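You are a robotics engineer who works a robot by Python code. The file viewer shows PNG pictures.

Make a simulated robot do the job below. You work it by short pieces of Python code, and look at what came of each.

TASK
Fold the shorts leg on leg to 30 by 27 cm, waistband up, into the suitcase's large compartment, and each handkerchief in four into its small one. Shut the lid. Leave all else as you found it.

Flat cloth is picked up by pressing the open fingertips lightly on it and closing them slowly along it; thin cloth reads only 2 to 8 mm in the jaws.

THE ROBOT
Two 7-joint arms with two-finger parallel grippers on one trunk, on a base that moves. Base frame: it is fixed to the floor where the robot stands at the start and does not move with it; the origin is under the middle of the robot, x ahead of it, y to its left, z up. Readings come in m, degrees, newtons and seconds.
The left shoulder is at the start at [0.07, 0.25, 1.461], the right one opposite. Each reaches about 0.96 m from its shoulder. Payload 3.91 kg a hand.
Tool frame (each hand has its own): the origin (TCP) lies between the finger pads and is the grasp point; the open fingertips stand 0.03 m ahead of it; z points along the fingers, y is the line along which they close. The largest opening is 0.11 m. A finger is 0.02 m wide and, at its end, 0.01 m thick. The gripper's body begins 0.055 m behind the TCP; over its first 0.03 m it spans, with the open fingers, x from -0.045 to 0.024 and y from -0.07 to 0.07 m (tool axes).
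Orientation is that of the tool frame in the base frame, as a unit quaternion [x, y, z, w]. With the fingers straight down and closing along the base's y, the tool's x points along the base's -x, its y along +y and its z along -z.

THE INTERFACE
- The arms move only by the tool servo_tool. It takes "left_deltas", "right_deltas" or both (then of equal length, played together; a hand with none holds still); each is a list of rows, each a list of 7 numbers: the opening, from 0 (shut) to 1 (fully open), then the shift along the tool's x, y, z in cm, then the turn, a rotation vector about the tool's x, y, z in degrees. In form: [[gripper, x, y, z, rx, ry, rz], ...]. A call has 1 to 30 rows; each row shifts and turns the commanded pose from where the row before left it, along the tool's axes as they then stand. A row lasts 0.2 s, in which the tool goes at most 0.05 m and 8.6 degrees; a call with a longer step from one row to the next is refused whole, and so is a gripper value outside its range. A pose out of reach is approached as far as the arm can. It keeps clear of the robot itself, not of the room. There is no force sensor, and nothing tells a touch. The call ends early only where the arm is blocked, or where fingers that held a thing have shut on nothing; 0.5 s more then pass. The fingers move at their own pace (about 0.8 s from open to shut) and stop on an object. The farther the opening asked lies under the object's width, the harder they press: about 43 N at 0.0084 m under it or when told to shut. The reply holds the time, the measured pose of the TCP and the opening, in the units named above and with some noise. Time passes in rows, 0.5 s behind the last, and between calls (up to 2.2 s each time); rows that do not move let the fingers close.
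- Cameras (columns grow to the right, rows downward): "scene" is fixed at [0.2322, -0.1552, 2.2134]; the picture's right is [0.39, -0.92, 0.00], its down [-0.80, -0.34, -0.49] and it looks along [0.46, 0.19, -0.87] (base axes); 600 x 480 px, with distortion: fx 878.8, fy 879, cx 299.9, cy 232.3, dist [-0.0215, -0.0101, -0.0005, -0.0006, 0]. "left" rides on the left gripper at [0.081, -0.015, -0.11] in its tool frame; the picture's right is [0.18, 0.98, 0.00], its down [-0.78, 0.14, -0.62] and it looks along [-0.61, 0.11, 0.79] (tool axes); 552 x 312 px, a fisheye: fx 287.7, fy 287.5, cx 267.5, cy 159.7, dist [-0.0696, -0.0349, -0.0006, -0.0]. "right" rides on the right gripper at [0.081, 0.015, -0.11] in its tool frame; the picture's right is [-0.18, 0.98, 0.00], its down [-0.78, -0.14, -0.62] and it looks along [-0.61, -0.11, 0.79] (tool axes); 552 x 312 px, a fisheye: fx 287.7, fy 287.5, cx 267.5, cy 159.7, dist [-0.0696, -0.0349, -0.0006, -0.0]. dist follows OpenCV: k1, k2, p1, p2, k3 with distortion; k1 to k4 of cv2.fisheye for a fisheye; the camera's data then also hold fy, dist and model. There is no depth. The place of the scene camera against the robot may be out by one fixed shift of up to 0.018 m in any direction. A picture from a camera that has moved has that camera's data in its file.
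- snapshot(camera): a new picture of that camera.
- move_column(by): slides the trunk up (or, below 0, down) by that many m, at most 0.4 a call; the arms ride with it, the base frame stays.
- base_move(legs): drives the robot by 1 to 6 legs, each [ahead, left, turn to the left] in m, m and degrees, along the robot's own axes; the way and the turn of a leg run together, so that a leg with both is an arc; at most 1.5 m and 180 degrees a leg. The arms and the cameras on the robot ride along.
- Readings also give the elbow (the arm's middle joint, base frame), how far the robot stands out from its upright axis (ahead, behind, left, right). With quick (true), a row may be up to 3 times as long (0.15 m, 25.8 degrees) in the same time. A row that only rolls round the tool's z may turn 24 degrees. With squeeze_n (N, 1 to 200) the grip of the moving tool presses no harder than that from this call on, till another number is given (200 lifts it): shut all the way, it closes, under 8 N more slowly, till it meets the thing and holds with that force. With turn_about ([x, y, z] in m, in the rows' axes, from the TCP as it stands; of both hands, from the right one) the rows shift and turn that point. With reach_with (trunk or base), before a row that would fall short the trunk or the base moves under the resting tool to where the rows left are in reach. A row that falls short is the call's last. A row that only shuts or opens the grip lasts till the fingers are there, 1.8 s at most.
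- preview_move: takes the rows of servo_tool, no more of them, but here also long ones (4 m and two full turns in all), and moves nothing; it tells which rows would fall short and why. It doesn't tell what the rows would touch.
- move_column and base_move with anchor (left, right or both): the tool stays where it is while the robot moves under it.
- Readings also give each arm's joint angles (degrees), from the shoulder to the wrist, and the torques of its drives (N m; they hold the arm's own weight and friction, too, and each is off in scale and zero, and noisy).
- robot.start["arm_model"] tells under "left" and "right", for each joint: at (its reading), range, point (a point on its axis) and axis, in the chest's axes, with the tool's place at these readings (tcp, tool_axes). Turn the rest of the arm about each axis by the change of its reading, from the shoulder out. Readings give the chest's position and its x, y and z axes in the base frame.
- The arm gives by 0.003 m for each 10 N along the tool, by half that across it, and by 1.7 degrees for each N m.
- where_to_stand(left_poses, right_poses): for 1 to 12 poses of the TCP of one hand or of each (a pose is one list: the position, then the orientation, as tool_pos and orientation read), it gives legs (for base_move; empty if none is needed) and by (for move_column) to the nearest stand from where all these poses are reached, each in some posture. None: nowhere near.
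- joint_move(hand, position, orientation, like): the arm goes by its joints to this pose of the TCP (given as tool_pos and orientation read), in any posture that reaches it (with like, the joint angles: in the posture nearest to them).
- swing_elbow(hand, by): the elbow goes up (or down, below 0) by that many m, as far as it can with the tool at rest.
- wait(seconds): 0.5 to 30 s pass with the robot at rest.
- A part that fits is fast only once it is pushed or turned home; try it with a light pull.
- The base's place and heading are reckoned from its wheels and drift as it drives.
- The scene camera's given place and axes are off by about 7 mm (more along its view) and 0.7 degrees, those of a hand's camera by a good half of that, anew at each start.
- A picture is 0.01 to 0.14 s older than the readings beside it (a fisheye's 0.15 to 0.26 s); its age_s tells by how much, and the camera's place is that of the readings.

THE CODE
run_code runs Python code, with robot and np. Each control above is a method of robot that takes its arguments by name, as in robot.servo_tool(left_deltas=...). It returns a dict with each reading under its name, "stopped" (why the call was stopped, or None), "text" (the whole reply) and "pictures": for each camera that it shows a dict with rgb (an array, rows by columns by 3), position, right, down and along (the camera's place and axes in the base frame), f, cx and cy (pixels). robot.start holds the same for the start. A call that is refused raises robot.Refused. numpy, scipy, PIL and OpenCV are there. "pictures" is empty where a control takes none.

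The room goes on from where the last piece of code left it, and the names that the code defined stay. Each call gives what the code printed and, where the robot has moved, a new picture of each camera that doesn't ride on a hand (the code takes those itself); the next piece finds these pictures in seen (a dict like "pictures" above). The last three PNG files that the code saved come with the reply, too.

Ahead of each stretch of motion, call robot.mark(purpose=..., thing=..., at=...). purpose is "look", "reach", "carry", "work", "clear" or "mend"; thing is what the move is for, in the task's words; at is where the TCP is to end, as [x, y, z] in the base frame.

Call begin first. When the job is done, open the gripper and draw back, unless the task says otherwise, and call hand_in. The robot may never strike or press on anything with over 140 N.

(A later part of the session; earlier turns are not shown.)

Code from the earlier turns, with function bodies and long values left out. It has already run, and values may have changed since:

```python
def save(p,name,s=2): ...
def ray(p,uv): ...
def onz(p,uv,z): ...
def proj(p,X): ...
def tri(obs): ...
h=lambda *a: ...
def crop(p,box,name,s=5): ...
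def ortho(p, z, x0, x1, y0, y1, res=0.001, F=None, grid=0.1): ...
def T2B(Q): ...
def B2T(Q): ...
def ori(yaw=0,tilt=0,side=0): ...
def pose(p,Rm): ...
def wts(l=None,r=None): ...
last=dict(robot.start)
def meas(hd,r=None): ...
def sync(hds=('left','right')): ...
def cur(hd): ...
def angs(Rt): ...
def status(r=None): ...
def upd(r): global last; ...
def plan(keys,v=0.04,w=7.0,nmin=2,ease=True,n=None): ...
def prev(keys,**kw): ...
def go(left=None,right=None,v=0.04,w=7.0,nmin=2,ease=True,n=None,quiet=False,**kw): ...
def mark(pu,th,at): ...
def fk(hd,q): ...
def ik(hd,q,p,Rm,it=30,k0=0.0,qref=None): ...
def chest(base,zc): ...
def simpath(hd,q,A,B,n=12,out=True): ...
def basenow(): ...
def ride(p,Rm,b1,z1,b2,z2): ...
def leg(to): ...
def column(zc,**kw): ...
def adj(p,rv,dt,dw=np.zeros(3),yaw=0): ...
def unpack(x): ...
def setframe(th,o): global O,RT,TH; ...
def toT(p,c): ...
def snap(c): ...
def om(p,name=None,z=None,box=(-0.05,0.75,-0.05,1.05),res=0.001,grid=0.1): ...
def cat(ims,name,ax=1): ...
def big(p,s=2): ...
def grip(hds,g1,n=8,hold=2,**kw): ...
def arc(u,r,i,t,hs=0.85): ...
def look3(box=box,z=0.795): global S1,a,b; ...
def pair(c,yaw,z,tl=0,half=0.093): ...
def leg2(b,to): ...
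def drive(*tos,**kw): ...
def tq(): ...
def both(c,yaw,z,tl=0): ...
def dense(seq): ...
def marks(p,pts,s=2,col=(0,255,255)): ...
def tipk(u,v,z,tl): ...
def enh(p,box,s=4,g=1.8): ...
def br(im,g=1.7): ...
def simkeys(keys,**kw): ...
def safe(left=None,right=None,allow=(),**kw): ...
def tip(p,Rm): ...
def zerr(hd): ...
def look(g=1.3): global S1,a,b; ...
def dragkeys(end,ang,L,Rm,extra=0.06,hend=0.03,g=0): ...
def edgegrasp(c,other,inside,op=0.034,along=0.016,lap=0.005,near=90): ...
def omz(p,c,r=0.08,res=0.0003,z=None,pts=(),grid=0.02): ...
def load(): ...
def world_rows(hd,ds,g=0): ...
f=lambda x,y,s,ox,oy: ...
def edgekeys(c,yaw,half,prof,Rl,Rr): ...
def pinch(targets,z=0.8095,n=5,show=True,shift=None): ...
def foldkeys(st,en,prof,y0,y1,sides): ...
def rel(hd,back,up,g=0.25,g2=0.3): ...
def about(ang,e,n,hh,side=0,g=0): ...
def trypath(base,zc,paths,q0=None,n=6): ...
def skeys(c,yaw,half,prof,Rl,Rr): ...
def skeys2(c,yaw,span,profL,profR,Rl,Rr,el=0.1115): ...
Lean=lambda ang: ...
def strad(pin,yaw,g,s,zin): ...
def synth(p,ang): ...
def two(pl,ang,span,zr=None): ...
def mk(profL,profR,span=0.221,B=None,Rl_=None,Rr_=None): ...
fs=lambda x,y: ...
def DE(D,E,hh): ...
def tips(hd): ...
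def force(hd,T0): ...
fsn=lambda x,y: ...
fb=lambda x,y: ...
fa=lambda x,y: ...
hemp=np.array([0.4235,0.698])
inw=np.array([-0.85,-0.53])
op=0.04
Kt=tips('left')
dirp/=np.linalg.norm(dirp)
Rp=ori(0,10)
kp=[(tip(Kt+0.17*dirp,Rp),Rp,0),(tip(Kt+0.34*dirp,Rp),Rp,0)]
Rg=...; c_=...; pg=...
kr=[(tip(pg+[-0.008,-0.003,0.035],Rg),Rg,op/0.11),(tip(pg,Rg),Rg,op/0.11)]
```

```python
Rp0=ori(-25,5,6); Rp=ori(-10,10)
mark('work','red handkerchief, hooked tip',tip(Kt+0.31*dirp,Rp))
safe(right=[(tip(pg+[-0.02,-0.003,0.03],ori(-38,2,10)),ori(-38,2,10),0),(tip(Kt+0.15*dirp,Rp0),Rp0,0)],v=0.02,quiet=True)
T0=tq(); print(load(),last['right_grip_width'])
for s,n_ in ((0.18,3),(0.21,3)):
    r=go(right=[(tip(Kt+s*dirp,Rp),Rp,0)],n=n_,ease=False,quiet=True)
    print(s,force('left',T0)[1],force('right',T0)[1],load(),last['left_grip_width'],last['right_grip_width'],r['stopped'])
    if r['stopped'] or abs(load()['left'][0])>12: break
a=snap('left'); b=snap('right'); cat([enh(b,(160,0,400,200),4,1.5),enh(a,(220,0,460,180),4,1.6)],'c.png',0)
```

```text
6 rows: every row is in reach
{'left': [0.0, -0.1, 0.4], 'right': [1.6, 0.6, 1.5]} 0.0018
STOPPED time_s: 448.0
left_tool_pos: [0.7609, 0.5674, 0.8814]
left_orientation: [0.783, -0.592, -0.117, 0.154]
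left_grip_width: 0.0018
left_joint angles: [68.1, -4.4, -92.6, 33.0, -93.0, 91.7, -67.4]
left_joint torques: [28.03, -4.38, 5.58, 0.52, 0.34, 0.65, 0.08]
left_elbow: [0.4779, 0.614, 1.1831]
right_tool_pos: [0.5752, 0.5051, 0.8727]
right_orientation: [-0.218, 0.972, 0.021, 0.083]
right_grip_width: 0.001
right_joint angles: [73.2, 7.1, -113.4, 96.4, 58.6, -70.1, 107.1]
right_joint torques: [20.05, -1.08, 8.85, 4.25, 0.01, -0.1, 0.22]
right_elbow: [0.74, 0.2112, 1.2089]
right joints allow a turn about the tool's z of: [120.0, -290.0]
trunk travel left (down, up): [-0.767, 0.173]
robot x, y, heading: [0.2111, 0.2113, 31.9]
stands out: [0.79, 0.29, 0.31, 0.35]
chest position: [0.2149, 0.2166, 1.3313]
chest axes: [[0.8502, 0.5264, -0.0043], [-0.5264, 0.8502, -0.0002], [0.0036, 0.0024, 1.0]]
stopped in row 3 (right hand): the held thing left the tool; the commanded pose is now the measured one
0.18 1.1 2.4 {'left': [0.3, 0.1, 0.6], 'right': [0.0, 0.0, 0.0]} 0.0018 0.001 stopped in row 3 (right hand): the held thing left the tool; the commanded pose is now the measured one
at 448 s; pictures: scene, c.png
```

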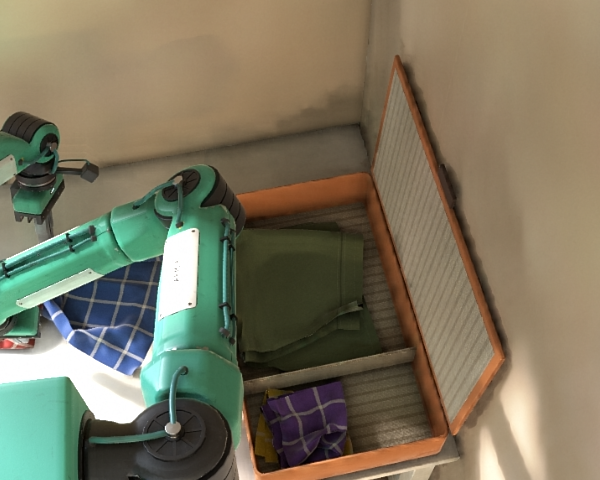

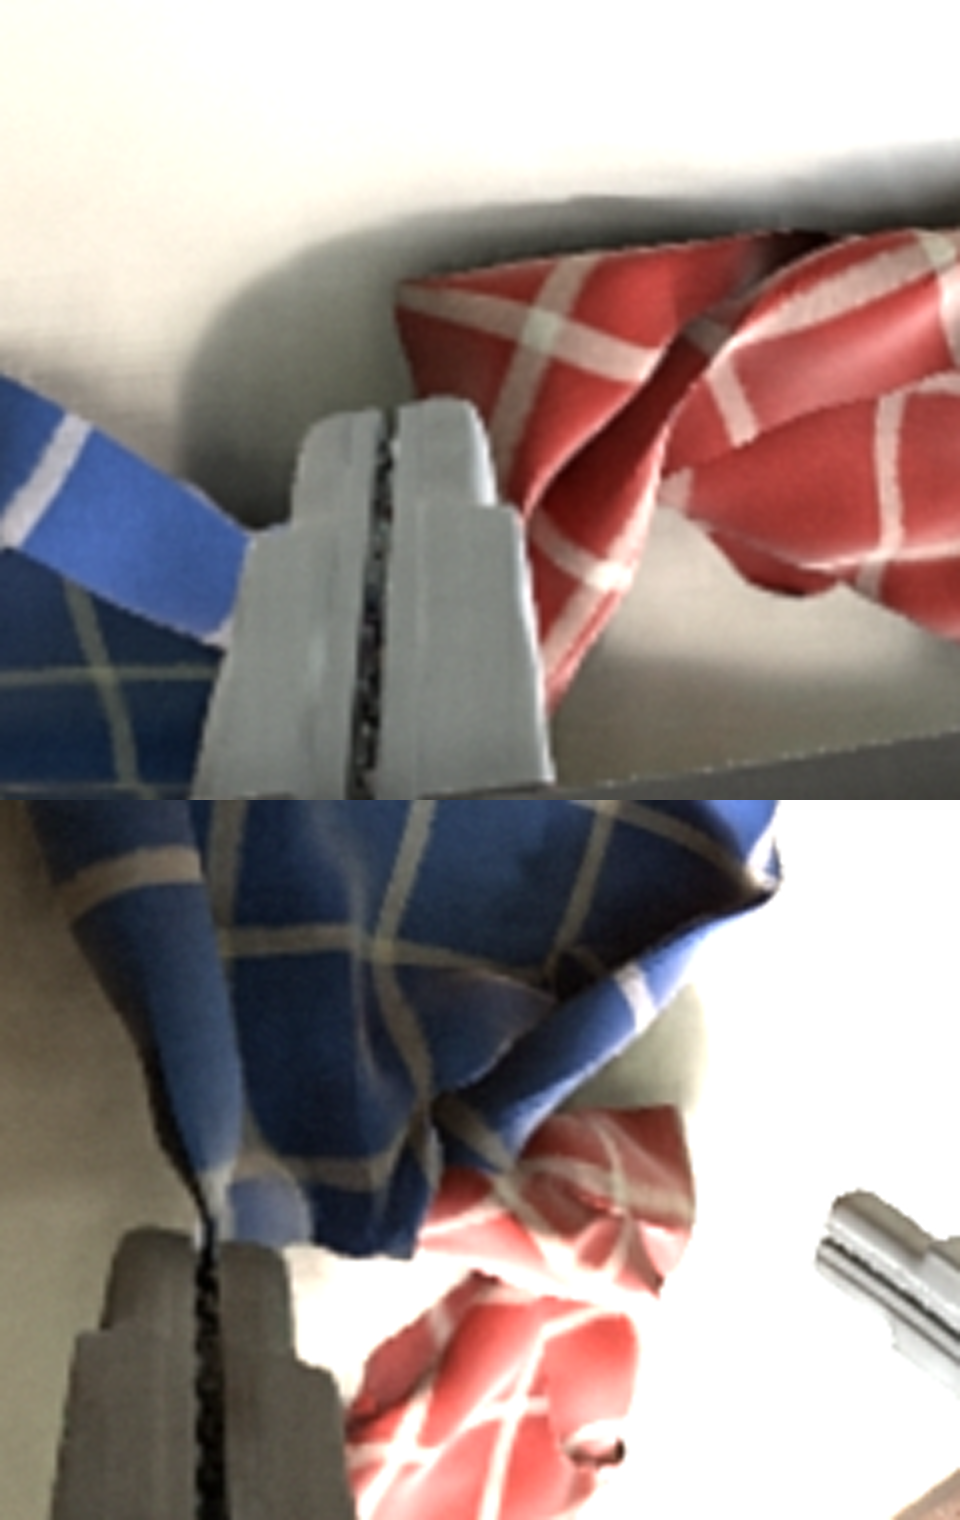

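```python
S1=snap('scene')
cat([enh(b,(270,40,410,200),7,1.2),enh(a,(300,55,400,195),8,1.1)],'c.png',1)
```

```text
at 448 s; pictures: c.png
```

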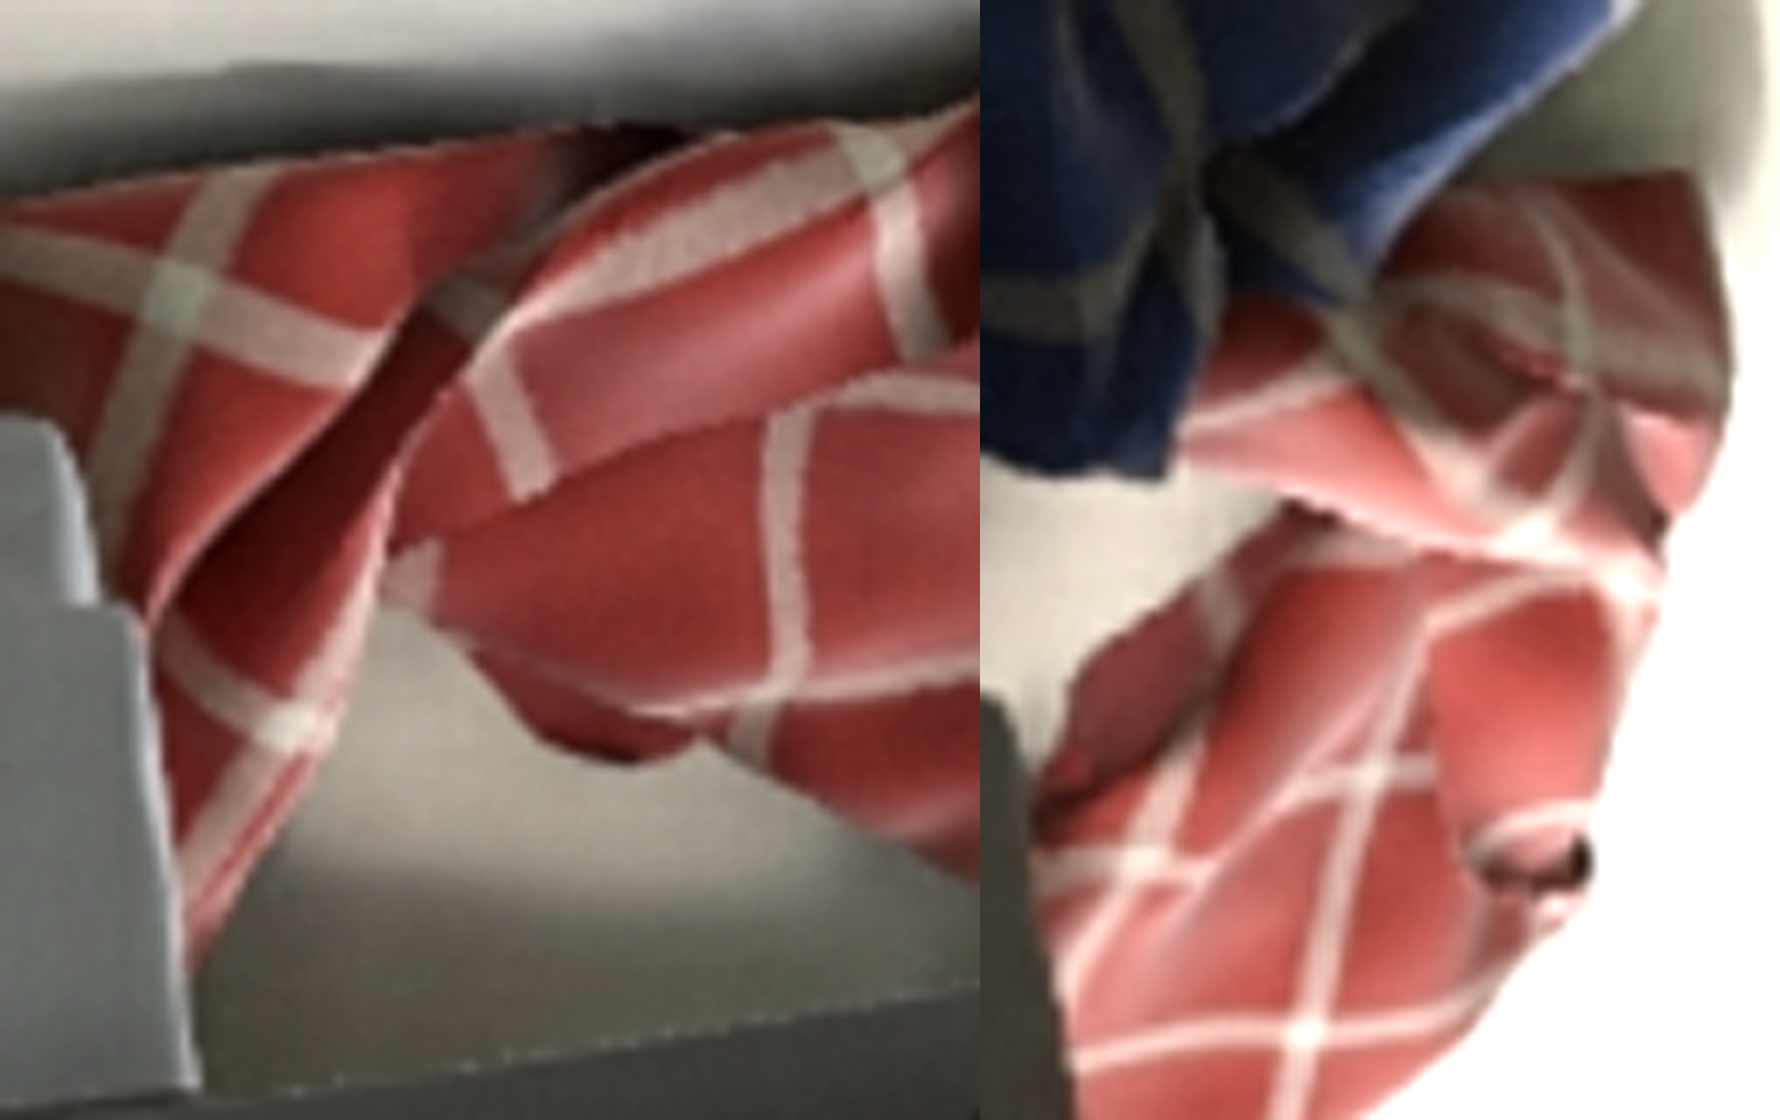

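```python
fb=lambda x,y:(270+x/7,40+y/7); fa=lambda x,y:(300+(x-980)/8,55+y/8)
for nm,p1,p2 in [('.08,.03',(288,732),(1525,528)),('.13,.03',(485,345),(1630,585)),('hem.13',(535,488),(1428,628)),('other .13',(178,300),(1700,375))]:
    X,res=tri([(b,fb(*p1)),(a,fa(*p2))]); print(nm,X.round(3),np.round(res,1).tolist())
for z in (0.79,0.80,0.81,0.82): print(z,[onz(b,np.array([fb(*q)]),z)[0].round(3)[:2].tolist() for q in [(165,635),(335,740),(190,950),(385,560)]],onz(a,np.array([fa(1350,355)]),z)[0].round(3))
```

```text
.08,.03 [0.395 0.696 0.814] [[1.4, 0.6], [0.2, -1.1]]
.13,.03 [0.362 0.728 0.8  ] [[1.7, 0.8], [0.2, -1.2]]
hem.13 [0.391 0.731 0.79 ] [[1.6, 0.8], [0.2, -1.3]]
other .13 [0.349 0.699 0.796] [[1.6, 0.5], [0.3, -1.0]]
0.79 [[0.397, 0.682], [0.422, 0.698], [0.456, 0.669], [0.395, 0.71]] [0.406 0.682 0.79 ]
0.8 [[0.388, 0.684], [0.412, 0.699], [0.443, 0.671], [0.386, 0.71]] [0.413 0.674 0.8  ]
0.81 [[0.379, 0.686], [0.401, 0.699], [0.431, 0.674], [0.377, 0.71]] [0.42  0.666 0.81 ]
0.82 [[0.37, 0.688], [0.391, 0.7], [0.419, 0.676], [0.368, 0.711]] [0.427 0.657 0.82 ]
at 448 s; pictures: none, as the robot has not moved
```

```python
sync(['right']); Rg=ori(-44,0,11); op=0.038; pg=np.array([0.3995,0.6995,0.7875])
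kr=[(tip(pg+[-0.018,-0.012,0.05],ori(-36,2,9)),ori(-36,2,9),op/0.11),(tip(pg-0.03*Rg[:,2],Rg),Rg,op/0.11),(tip(pg,Rg),Rg,op/0.11)]
mark('mend','red handkerchief, hooked tip',kr[-1][0])
if safe(right=kr,v=0.022,quiet=True):
    print(load()); pre=snap('right'); grip(['right'],0.0,n=3,hold=0); post=snap('right'); print(last['right_grip_width'])
    cat([enh(pre,(160,20,380,200),4,1.4),enh(post,(160,20,380,200),4,1.4)],'c.png',1)
```

```text
8 rows: every row is in reach
{'left': [-0.1, -0.3, 0.9], 'right': [0.4, 0.2, 2.7]}
0.002
at 452 s; pictures: scene, c.png
```

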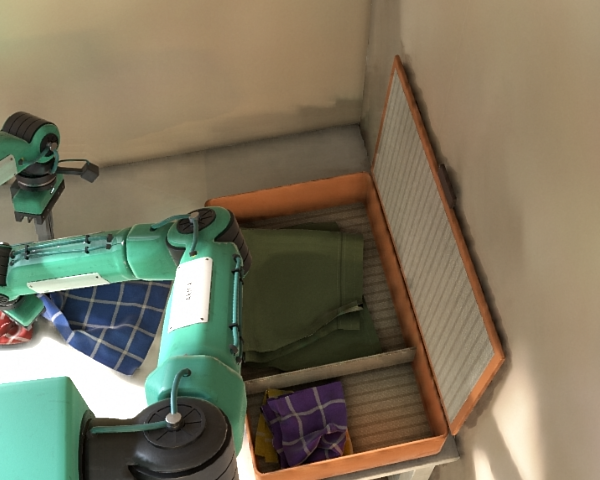

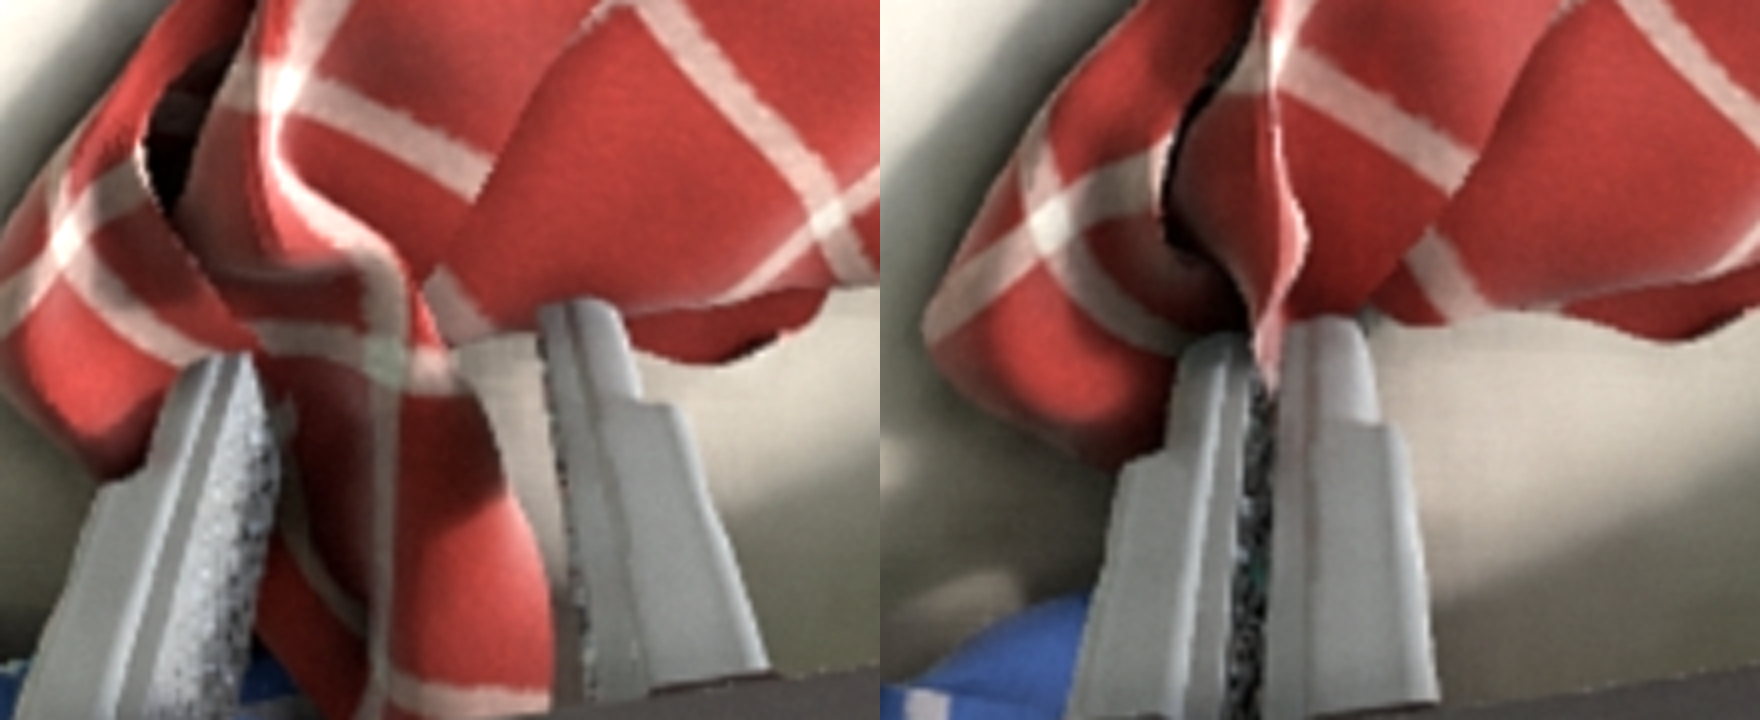

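```python
dirp=np.array([np.cos(np.radians(163)),np.sin(np.radians(163)),-0.15]); dirp/=np.linalg.norm(dirp)
Rp=ori(-40,0,6)
mark('work','red handkerchief, hooked tip',tip(Kt+0.31*dirp,Rp))
safe(right=[(tip(pg+[-0.012,-0.008,0.022],Rg),Rg,0),(tip(Kt+0.145*dirp,Rp),Rp,0)],v=0.02,quiet=True)
T0=tq(); print(load(),last['right_grip_width'])
for s,n_ in ((0.18,3),(0.21,3)):
    r=go(right=[(tip(Kt+s*dirp,Rp),Rp,0)],n=n_,ease=False,quiet=True)
    print(s,force('left',T0)[1],force('right',T0)[1],load(),last['left_grip_width'],last['right_grip_width'],r['stopped'])
    if r['stopped'] or abs(load()['left'][0])>12: break
a=snap('left'); b=snap('right'); cat([enh(b,(160,0,400,200),4,1.5),enh(a,(220,0,460,180),4,1.6)],'c.png',0)
```

```text
5 rows: every row is in reach
{'left': [0.2, -0.4, 0.5], 'right': [0.6, -0.0, -0.4]} 0.002
0.18 20.4 20.6 {'left': [-6.4, 0.0, -2.2], 'right': [8.0, -2.5, 2.2]} 0.002 0.002 None
0.21 46.4 47.9 {'left': [-14.1, 1.1, -5.7], 'right': [18.2, -5.3, 3.6]} 0.0025 0.0022 None
at 456 s; pictures: scene, c.png
```

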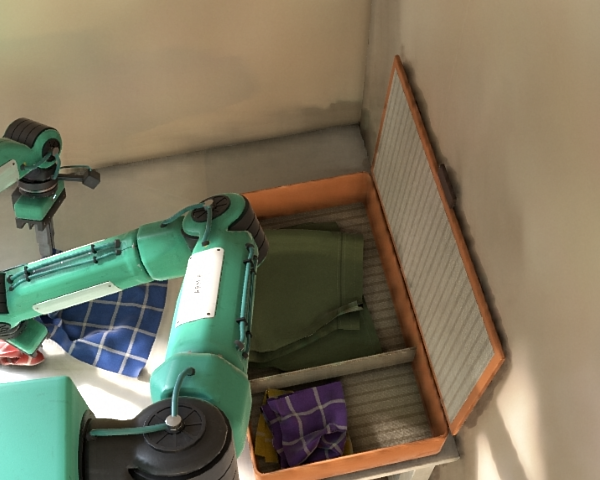

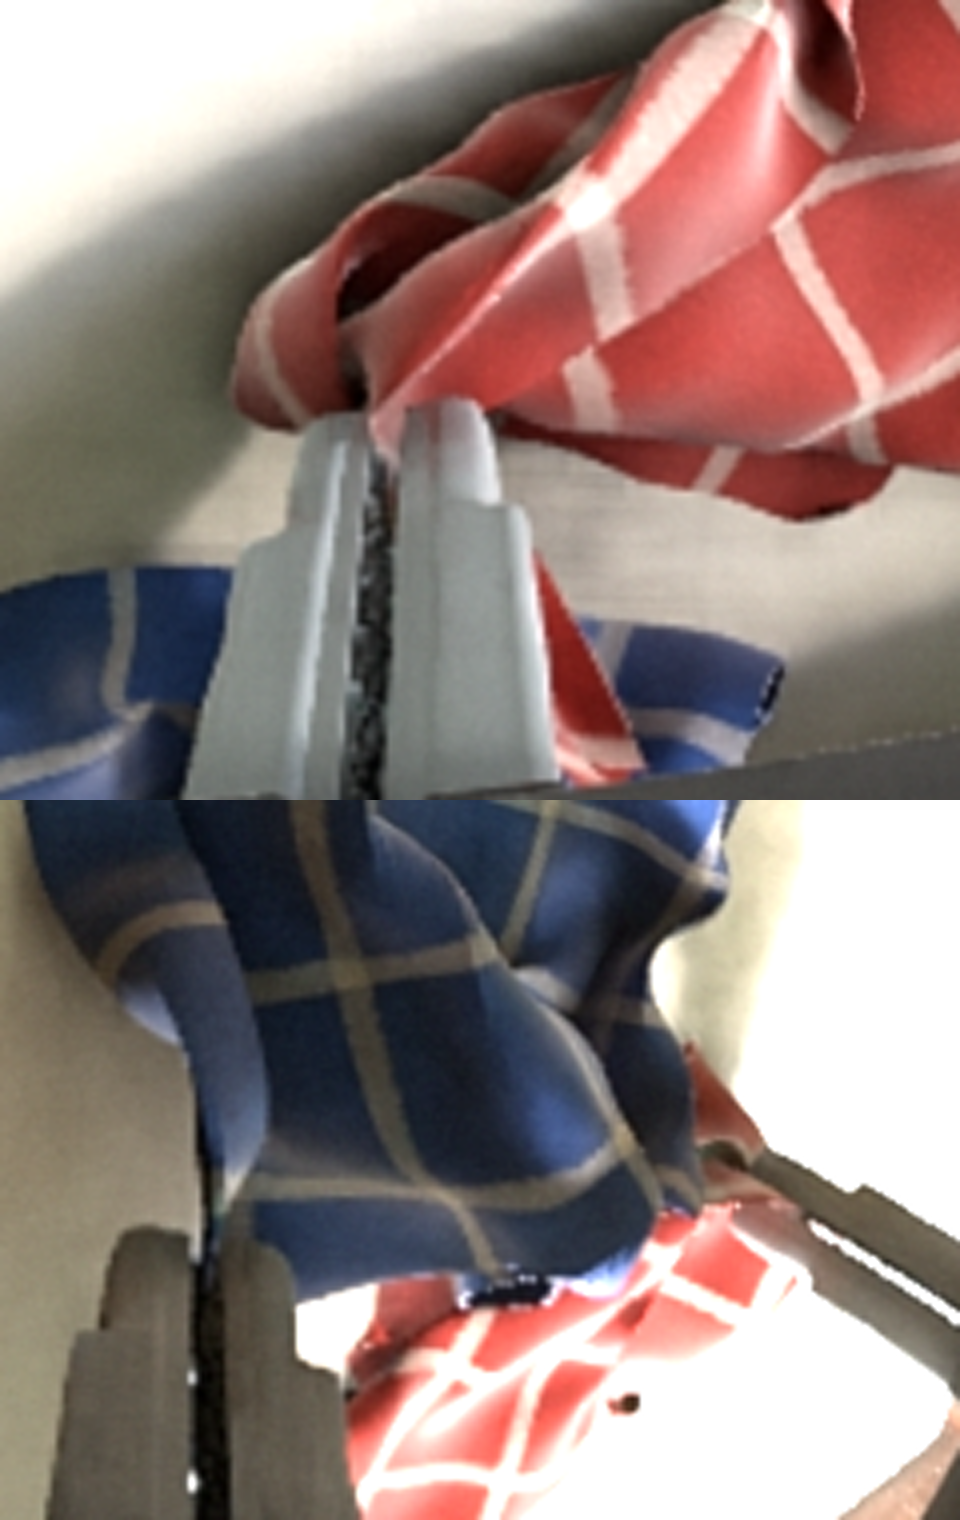

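```python
for s,Rq in ((0.214,ori(-32,0,20)),(0.22,ori(-40,0,-2))):
    r=go(right=[(tip(Kt+s*dirp,Rq),Rq,0)],n=4,ease=False,quiet=True)
    Fl=force('left',T0)[1]
    print(s,Fl,force('right',T0)[1],load(),last['left_grip_width'],last['right_grip_width'],r['stopped'])
    if r['stopped'] or Fl>58 or Fl<30: break
a=snap('left'); b=snap('right'); cat([enh(b,(160,0,400,200),4,1.5),enh(a,(220,0,460,180),4,1.6)],'c.png',0)
```

```text
0.214 45.1 48.1 {'left': [-13.9, 0.8, -6.0], 'right': [18.8, -6.3, 3.4]} 0.0025 0.002 None
0.22 48.8 49.1 {'left': [-15.3, 1.2, -6.7], 'right': [18.9, -5.6, 4.0]} 0.0035 0.0022 None
at 458 s; pictures: scene, c.png
```

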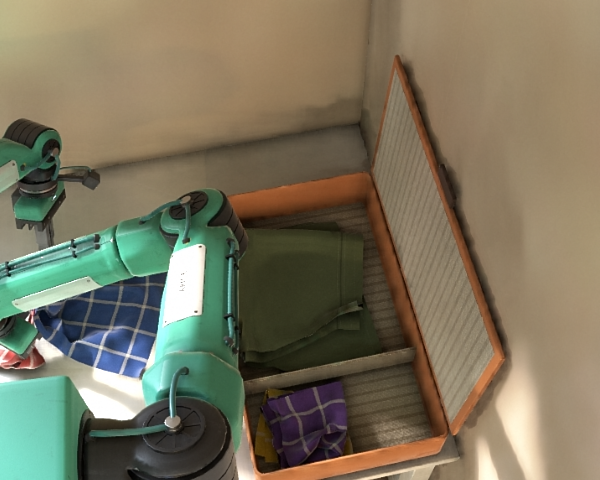

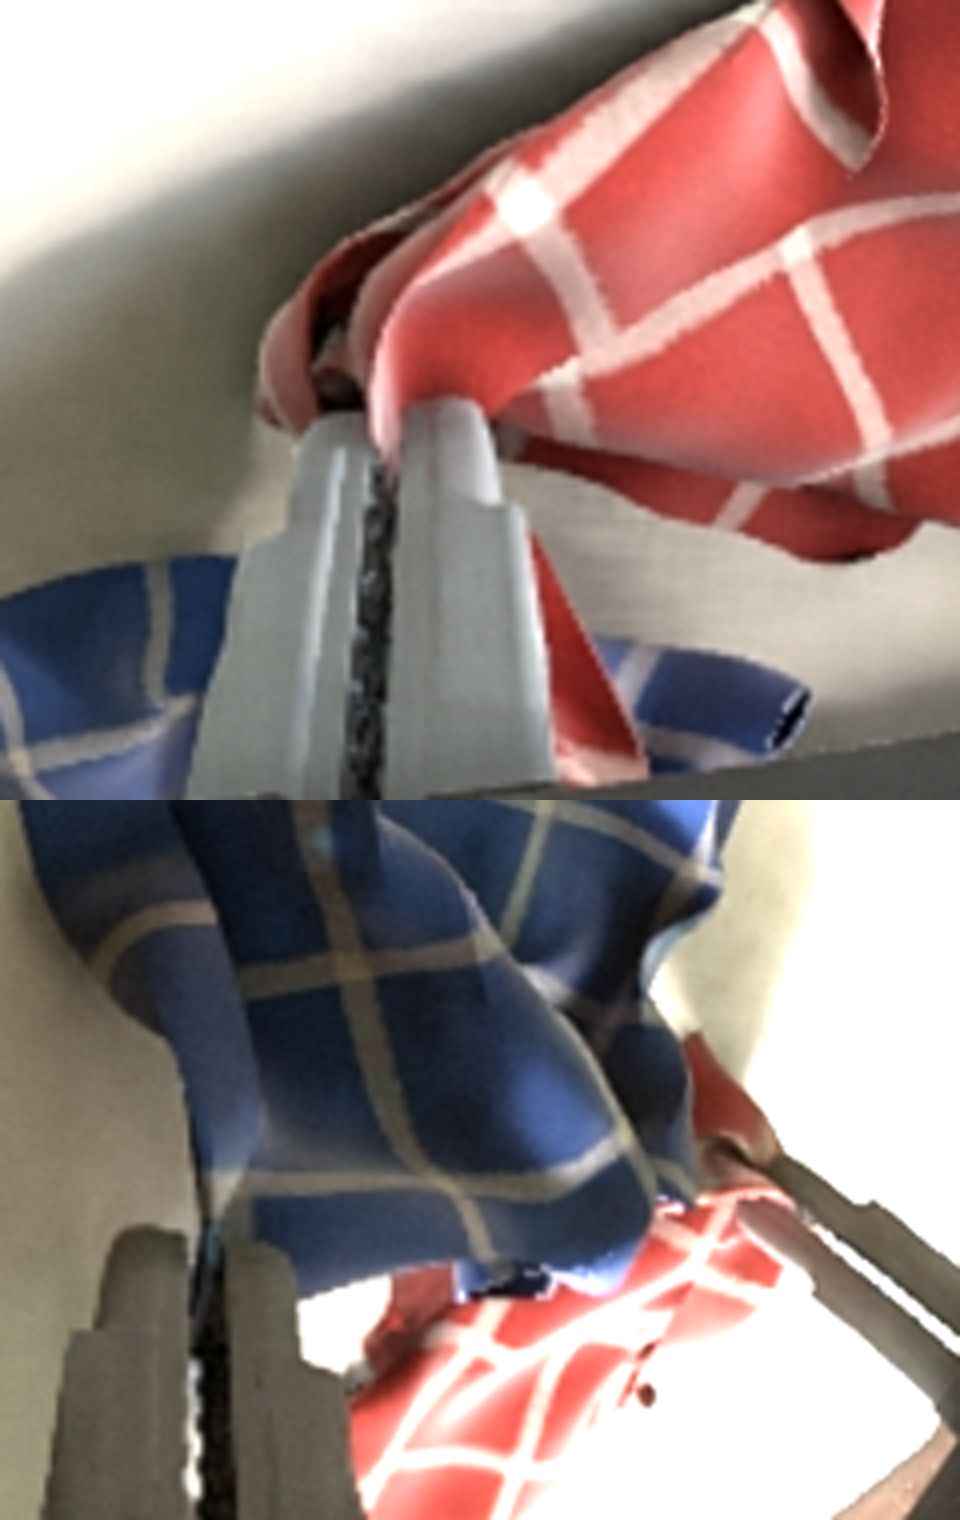

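```python
Rq=ori(-35,0,10); pq=np.array([0.385,0.70,0.805])
mark('clear','red handkerchief',tip(pq,Rq))
go(right=[(tip(Kt+0.165*dirp,Rp),Rp,0),(tip(pq,Rq),Rq,0)],v=0.025,quiet=True); print(load(),last['left_grip_width'])
R2=ori(15,3,3); R3=ori(62,-6)
kr=[(tip(pq+[0,0,0.003],Rq),Rq,0.3),(tip(pq+[-0.015,-0.012,0.06],ori(-28,0,10)),ori(-28,0,10),0.3),(tip([0.385,0.56,0.89],R2),R2,0.3),(tip([0.44,0.45,0.87],R3),R3,0.3)]
mark('reach','blue handkerchief',kr[-1][0])
safe(right=kr,v=0.035,w=8)
look(1.3); om(S1,'o.png',box=(0.15,0.65,0.3,0.8),res=0.0006,grid=0.05)
```

```text
{'left': [0.3, -0.3, 0.4], 'right': [0.0, -0.8, -0.8]} 0.002
15 rows: every row is in reach
left T [0.5153 0.6212 0.8814] ang [70.1  0.1 22.3] err mm [ 0.2 -0.9  0.6] grip 0.002 elbow [0.31 0.83 1.18] q [68.1, -4.3, -92.6, 33.2, -93.0, 91.7, -67.3]
right T [0.4421 0.4521 0.8993] ang [61.8 -5.8  0.1] err mm [ 0.6 -0.7 -0.5] grip 0.033 elbow [0.26 0.21 1.28] q [82.7, 27.6, -116.1, 86.7, 83.9, -66.1, -3.4]
base [-0.1389  0.6539] -3.8 chest z 1.331 out [0.79, 0.29, 0.31, 0.51] t 464.6 stopped None
at 465 s; pictures: scene, a.png, o.png
```

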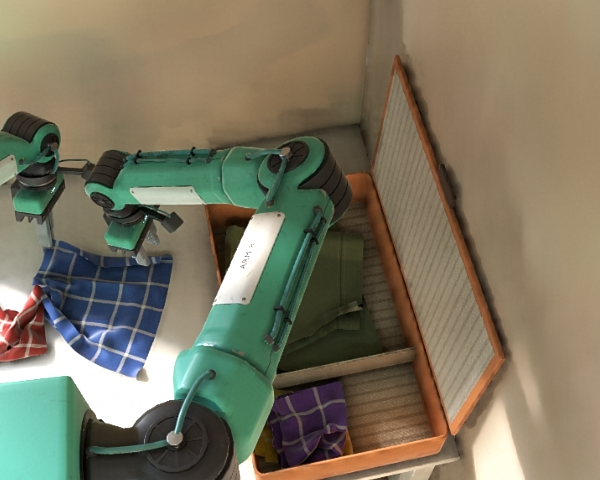

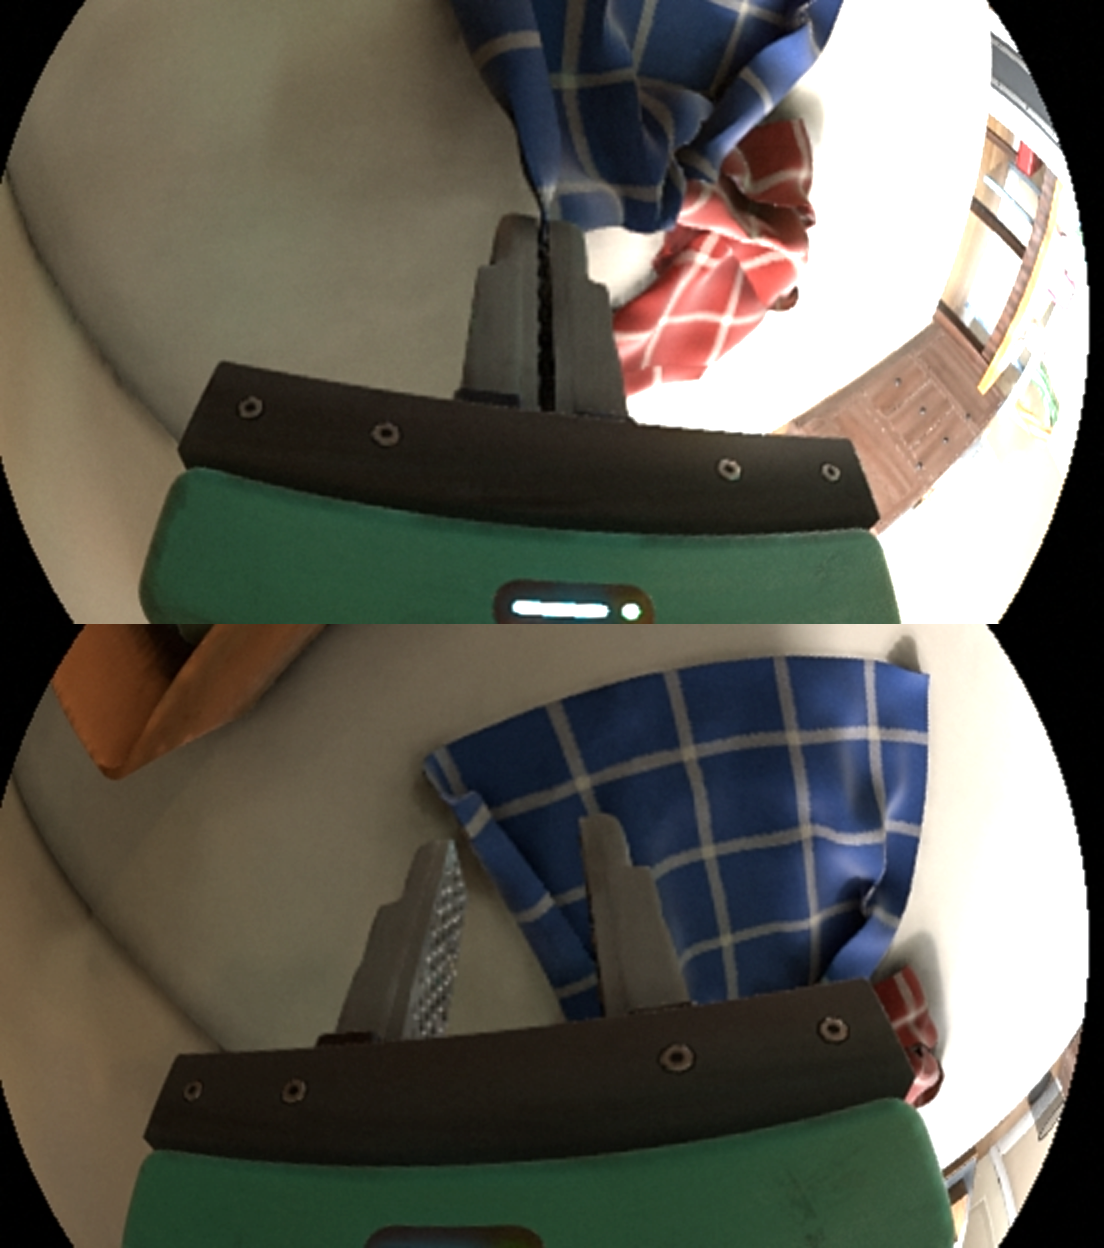

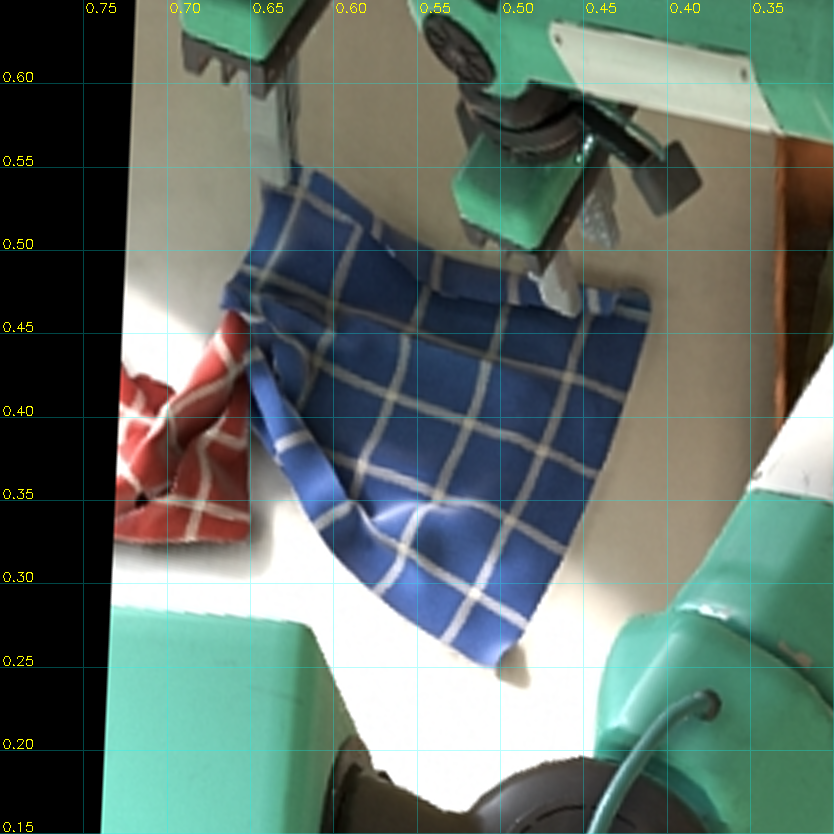

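```python
cat([omz(b,(0.46,0.44),r=0.06,res=0.0002,z=0.79),omz(S1,(0.46,0.44),r=0.06,res=0.0002,z=0.79),enh(b,(200,50,300,150),6,1.8)],'c.png',1)
```

```text
at 465 s; pictures: c.png
```

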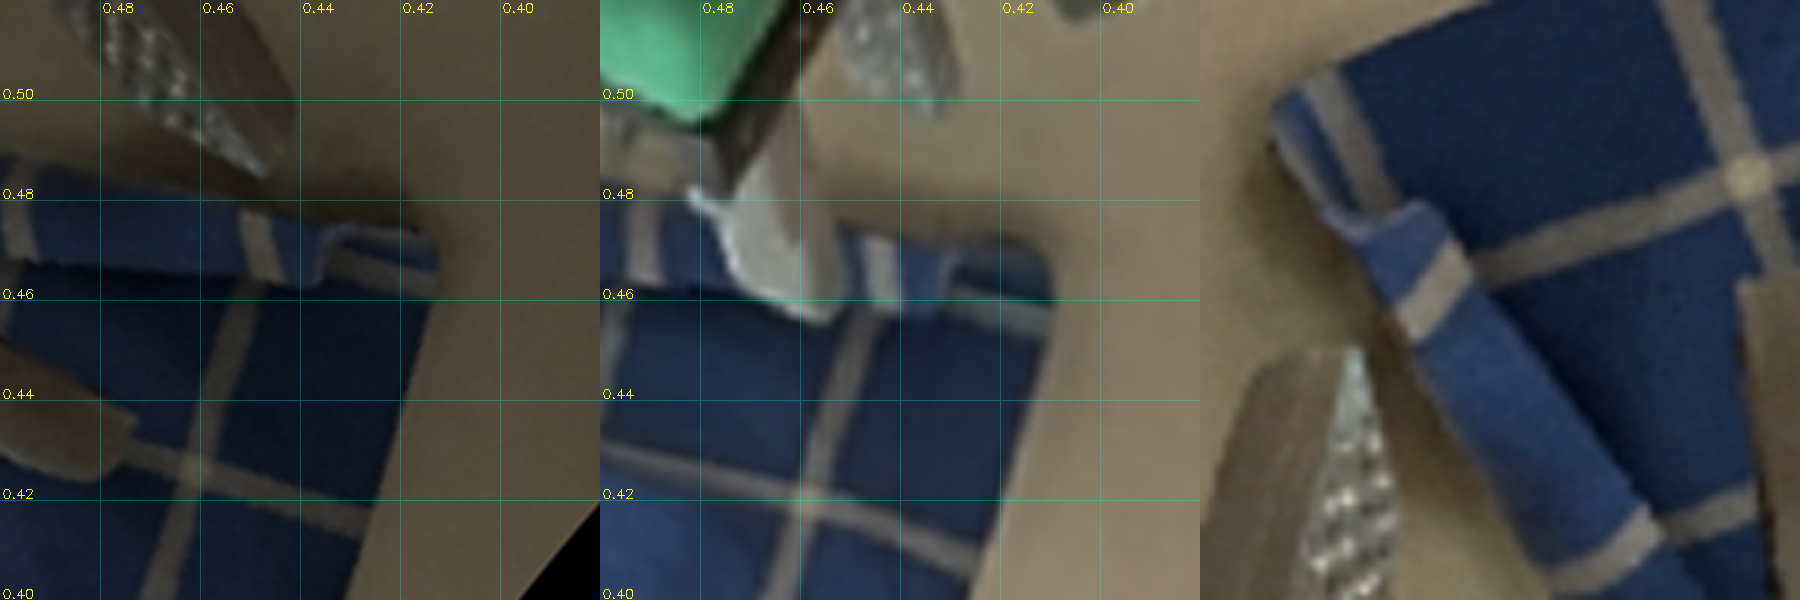

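```python
Rg=ori(76,-3); pg=np.array([0.4675,0.435,0.7835])
kr=[(tip(pg+[-0.002,0,0.035],Rg),Rg,0.28),(tip(pg,Rg),Rg,0.28)]
mark('reach','blue handkerchief',kr[-1][0])
if safe(right=kr,v=0.022,quiet=True):
    print(load()); pre=snap('right'); grip(['right'],0.0,n=3,hold=0); post=snap('right'); print(last['right_grip_width'])
    cat([enh(pre,(180,20,360,200),4,2.0),enh(post,(180,20,360,200),4,2.0)],'c.png',1)
```

```text
6 rows: every row is in reach
{'left': [0.1, -0.7, 0.7], 'right': [0.7, -0.1, 0.0]}
0.0022
at 473 s; pictures: scene, c.png
```

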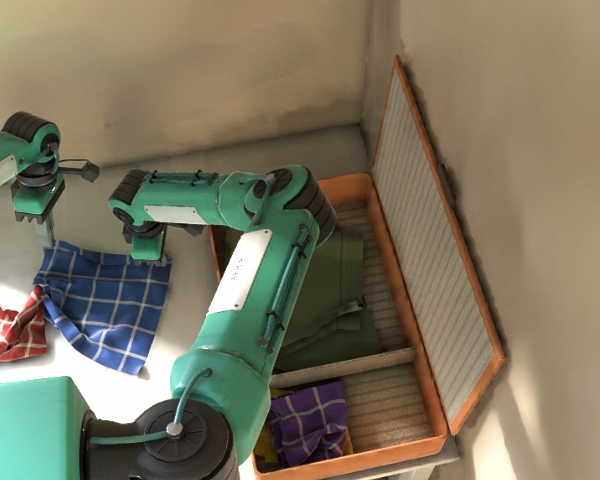

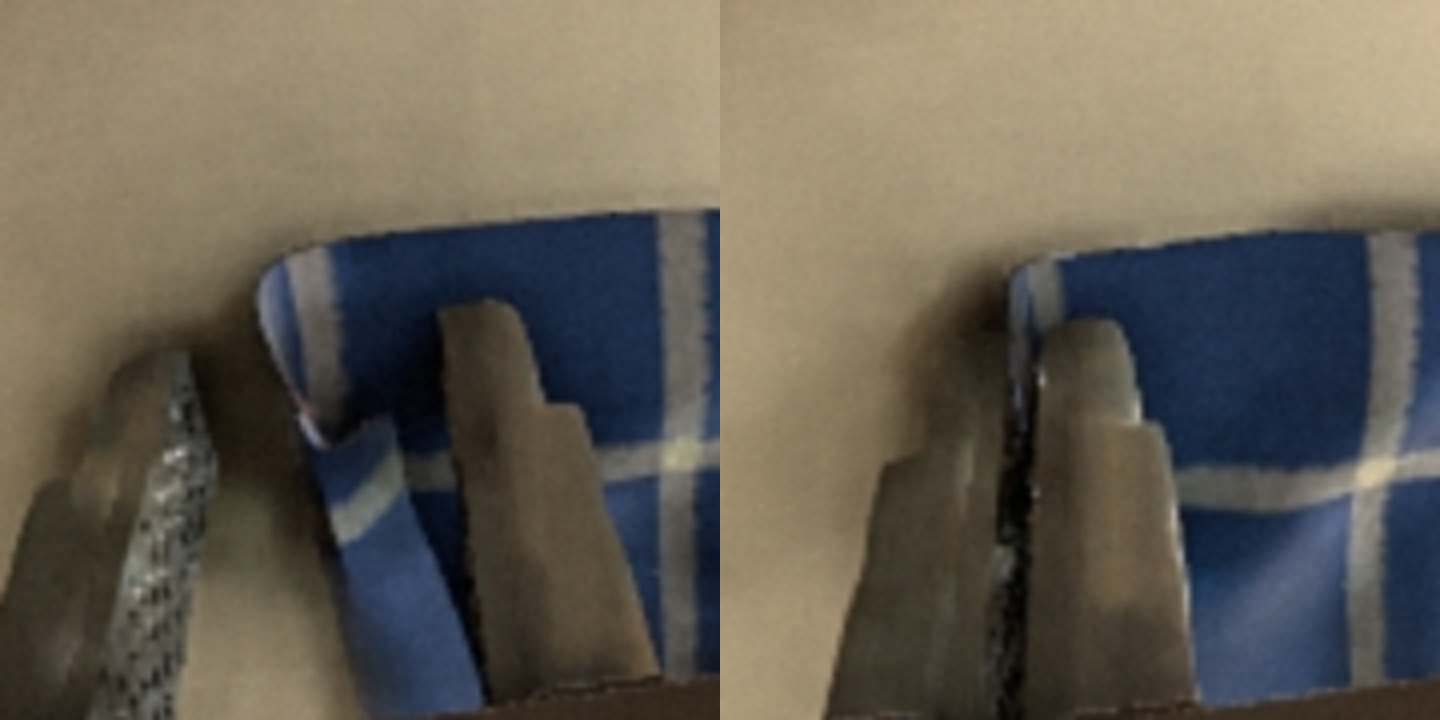

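```python
PH=72; e70=np.array([np.cos(np.radians(PH)),np.sin(np.radians(PH)),0]); n70=np.array([-e70[1],e70[0],0])
Pn=np.array([0.325,0.695,0.783]); Bk=Pn-0.015*e70
Rl=ori(72,-8); Rr=ori(72,-8)
kl=[];kr=[]
for pl,ang,zr,A_,B_ in [((0.495,0.655,0.92),78,0.87,ori(71,-3,12),ori(75,-5)),((0.485,0.735,1.03),75,1.0,ori(72,-6,3),Rr),((0.475,0.825,1.10),72,1.10,Rl,Rr),((0.42,0.785,1.055),70,1.095,Rl,ori(72,-14)),((0.35,0.728,0.97),70,1.05,ori(72,-12),ori(72,-18))]:
    p1,p2=two(pl,ang,0.219,zr); kl.append((tip(p1,A_),A_,0)); kr.append((tip(p2,B_),B_,0))
RlS=ori(72,-16); RrS=ori(72,-14)
k1,k2=mk([(-0.025,0.115)],[(0.0,0.222)],span=0.221,Rl_=RlS,Rr_=RrS); kl+=k1; kr+=k2
print(kl[-1][0],kr[-1][0])
print(simkeys(dict(left=kl,right=kr),v=0.035)); r=prev(dict(left=kl,right=kr),v=0.035)
```

```text
[0.2991 0.6963 0.9268] [0.2634 0.5053 1.0341]
{'left': {'minv': np.float64(0.826), 'minz': np.float64(1.171), 'err': np.float64(0.0), 'q': [61.0, 37.0, -91.0, 113.0, -111.0, 68.0, -28.0], 'bad': []}, 'right': {'minv': np.float64(0.209), 'minz': np.float64(1.225), 'err': np.float64(0.0), 'q': [96.0, 27.0, -116.0, 121.0, 87.0, -81.0, 17.0], 'bad': []}}
21 rows: every row is in reach
at 473 s; pictures: scene
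```

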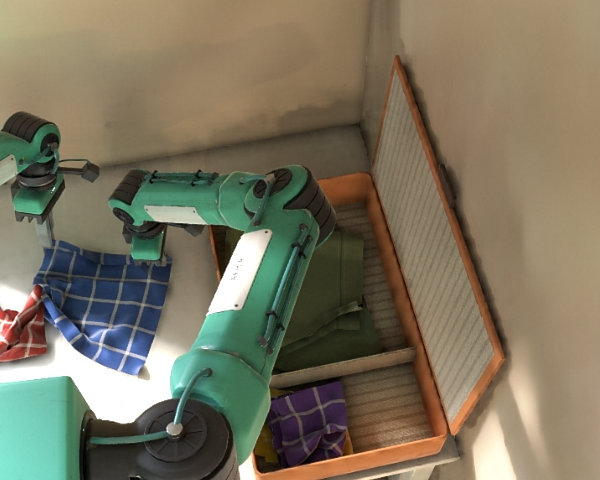

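```python
mark('work','blue handkerchief',kl[-1][0])
go(left=kl,right=kr,v=0.035)
look(1.2); cat([enh(S1,(0,260,200,440),5,1.3)],'c.png',0)
```

```text
left T [0.2993 0.6953 0.9275] ang [ 71.8 -16.1   0.3] err mm [ 0.2 -1.   0.7] grip 0.002 elbow [0.25 1.11 1.17] q [59.9, 37.2, -90.5, 114.1, -112.3, 68.7, -27.1]
right T [0.2638 0.5049 1.0332] ang [ 72.1 -14.2   0. ] err mm [ 0.4 -0.4 -0.9] grip 0.0022 elbow [0.26 0.21 1.36] q [96.3, 27.6, -116.2, 122.8, 86.3, -81.0, 18.3]
base [-0.1389  0.6539] -3.8 chest z 1.3322 out [0.51, 0.29, 0.54, 0.5] t 478.0 stopped None
at 478 s; pictures: scene, a.png, c.png
```

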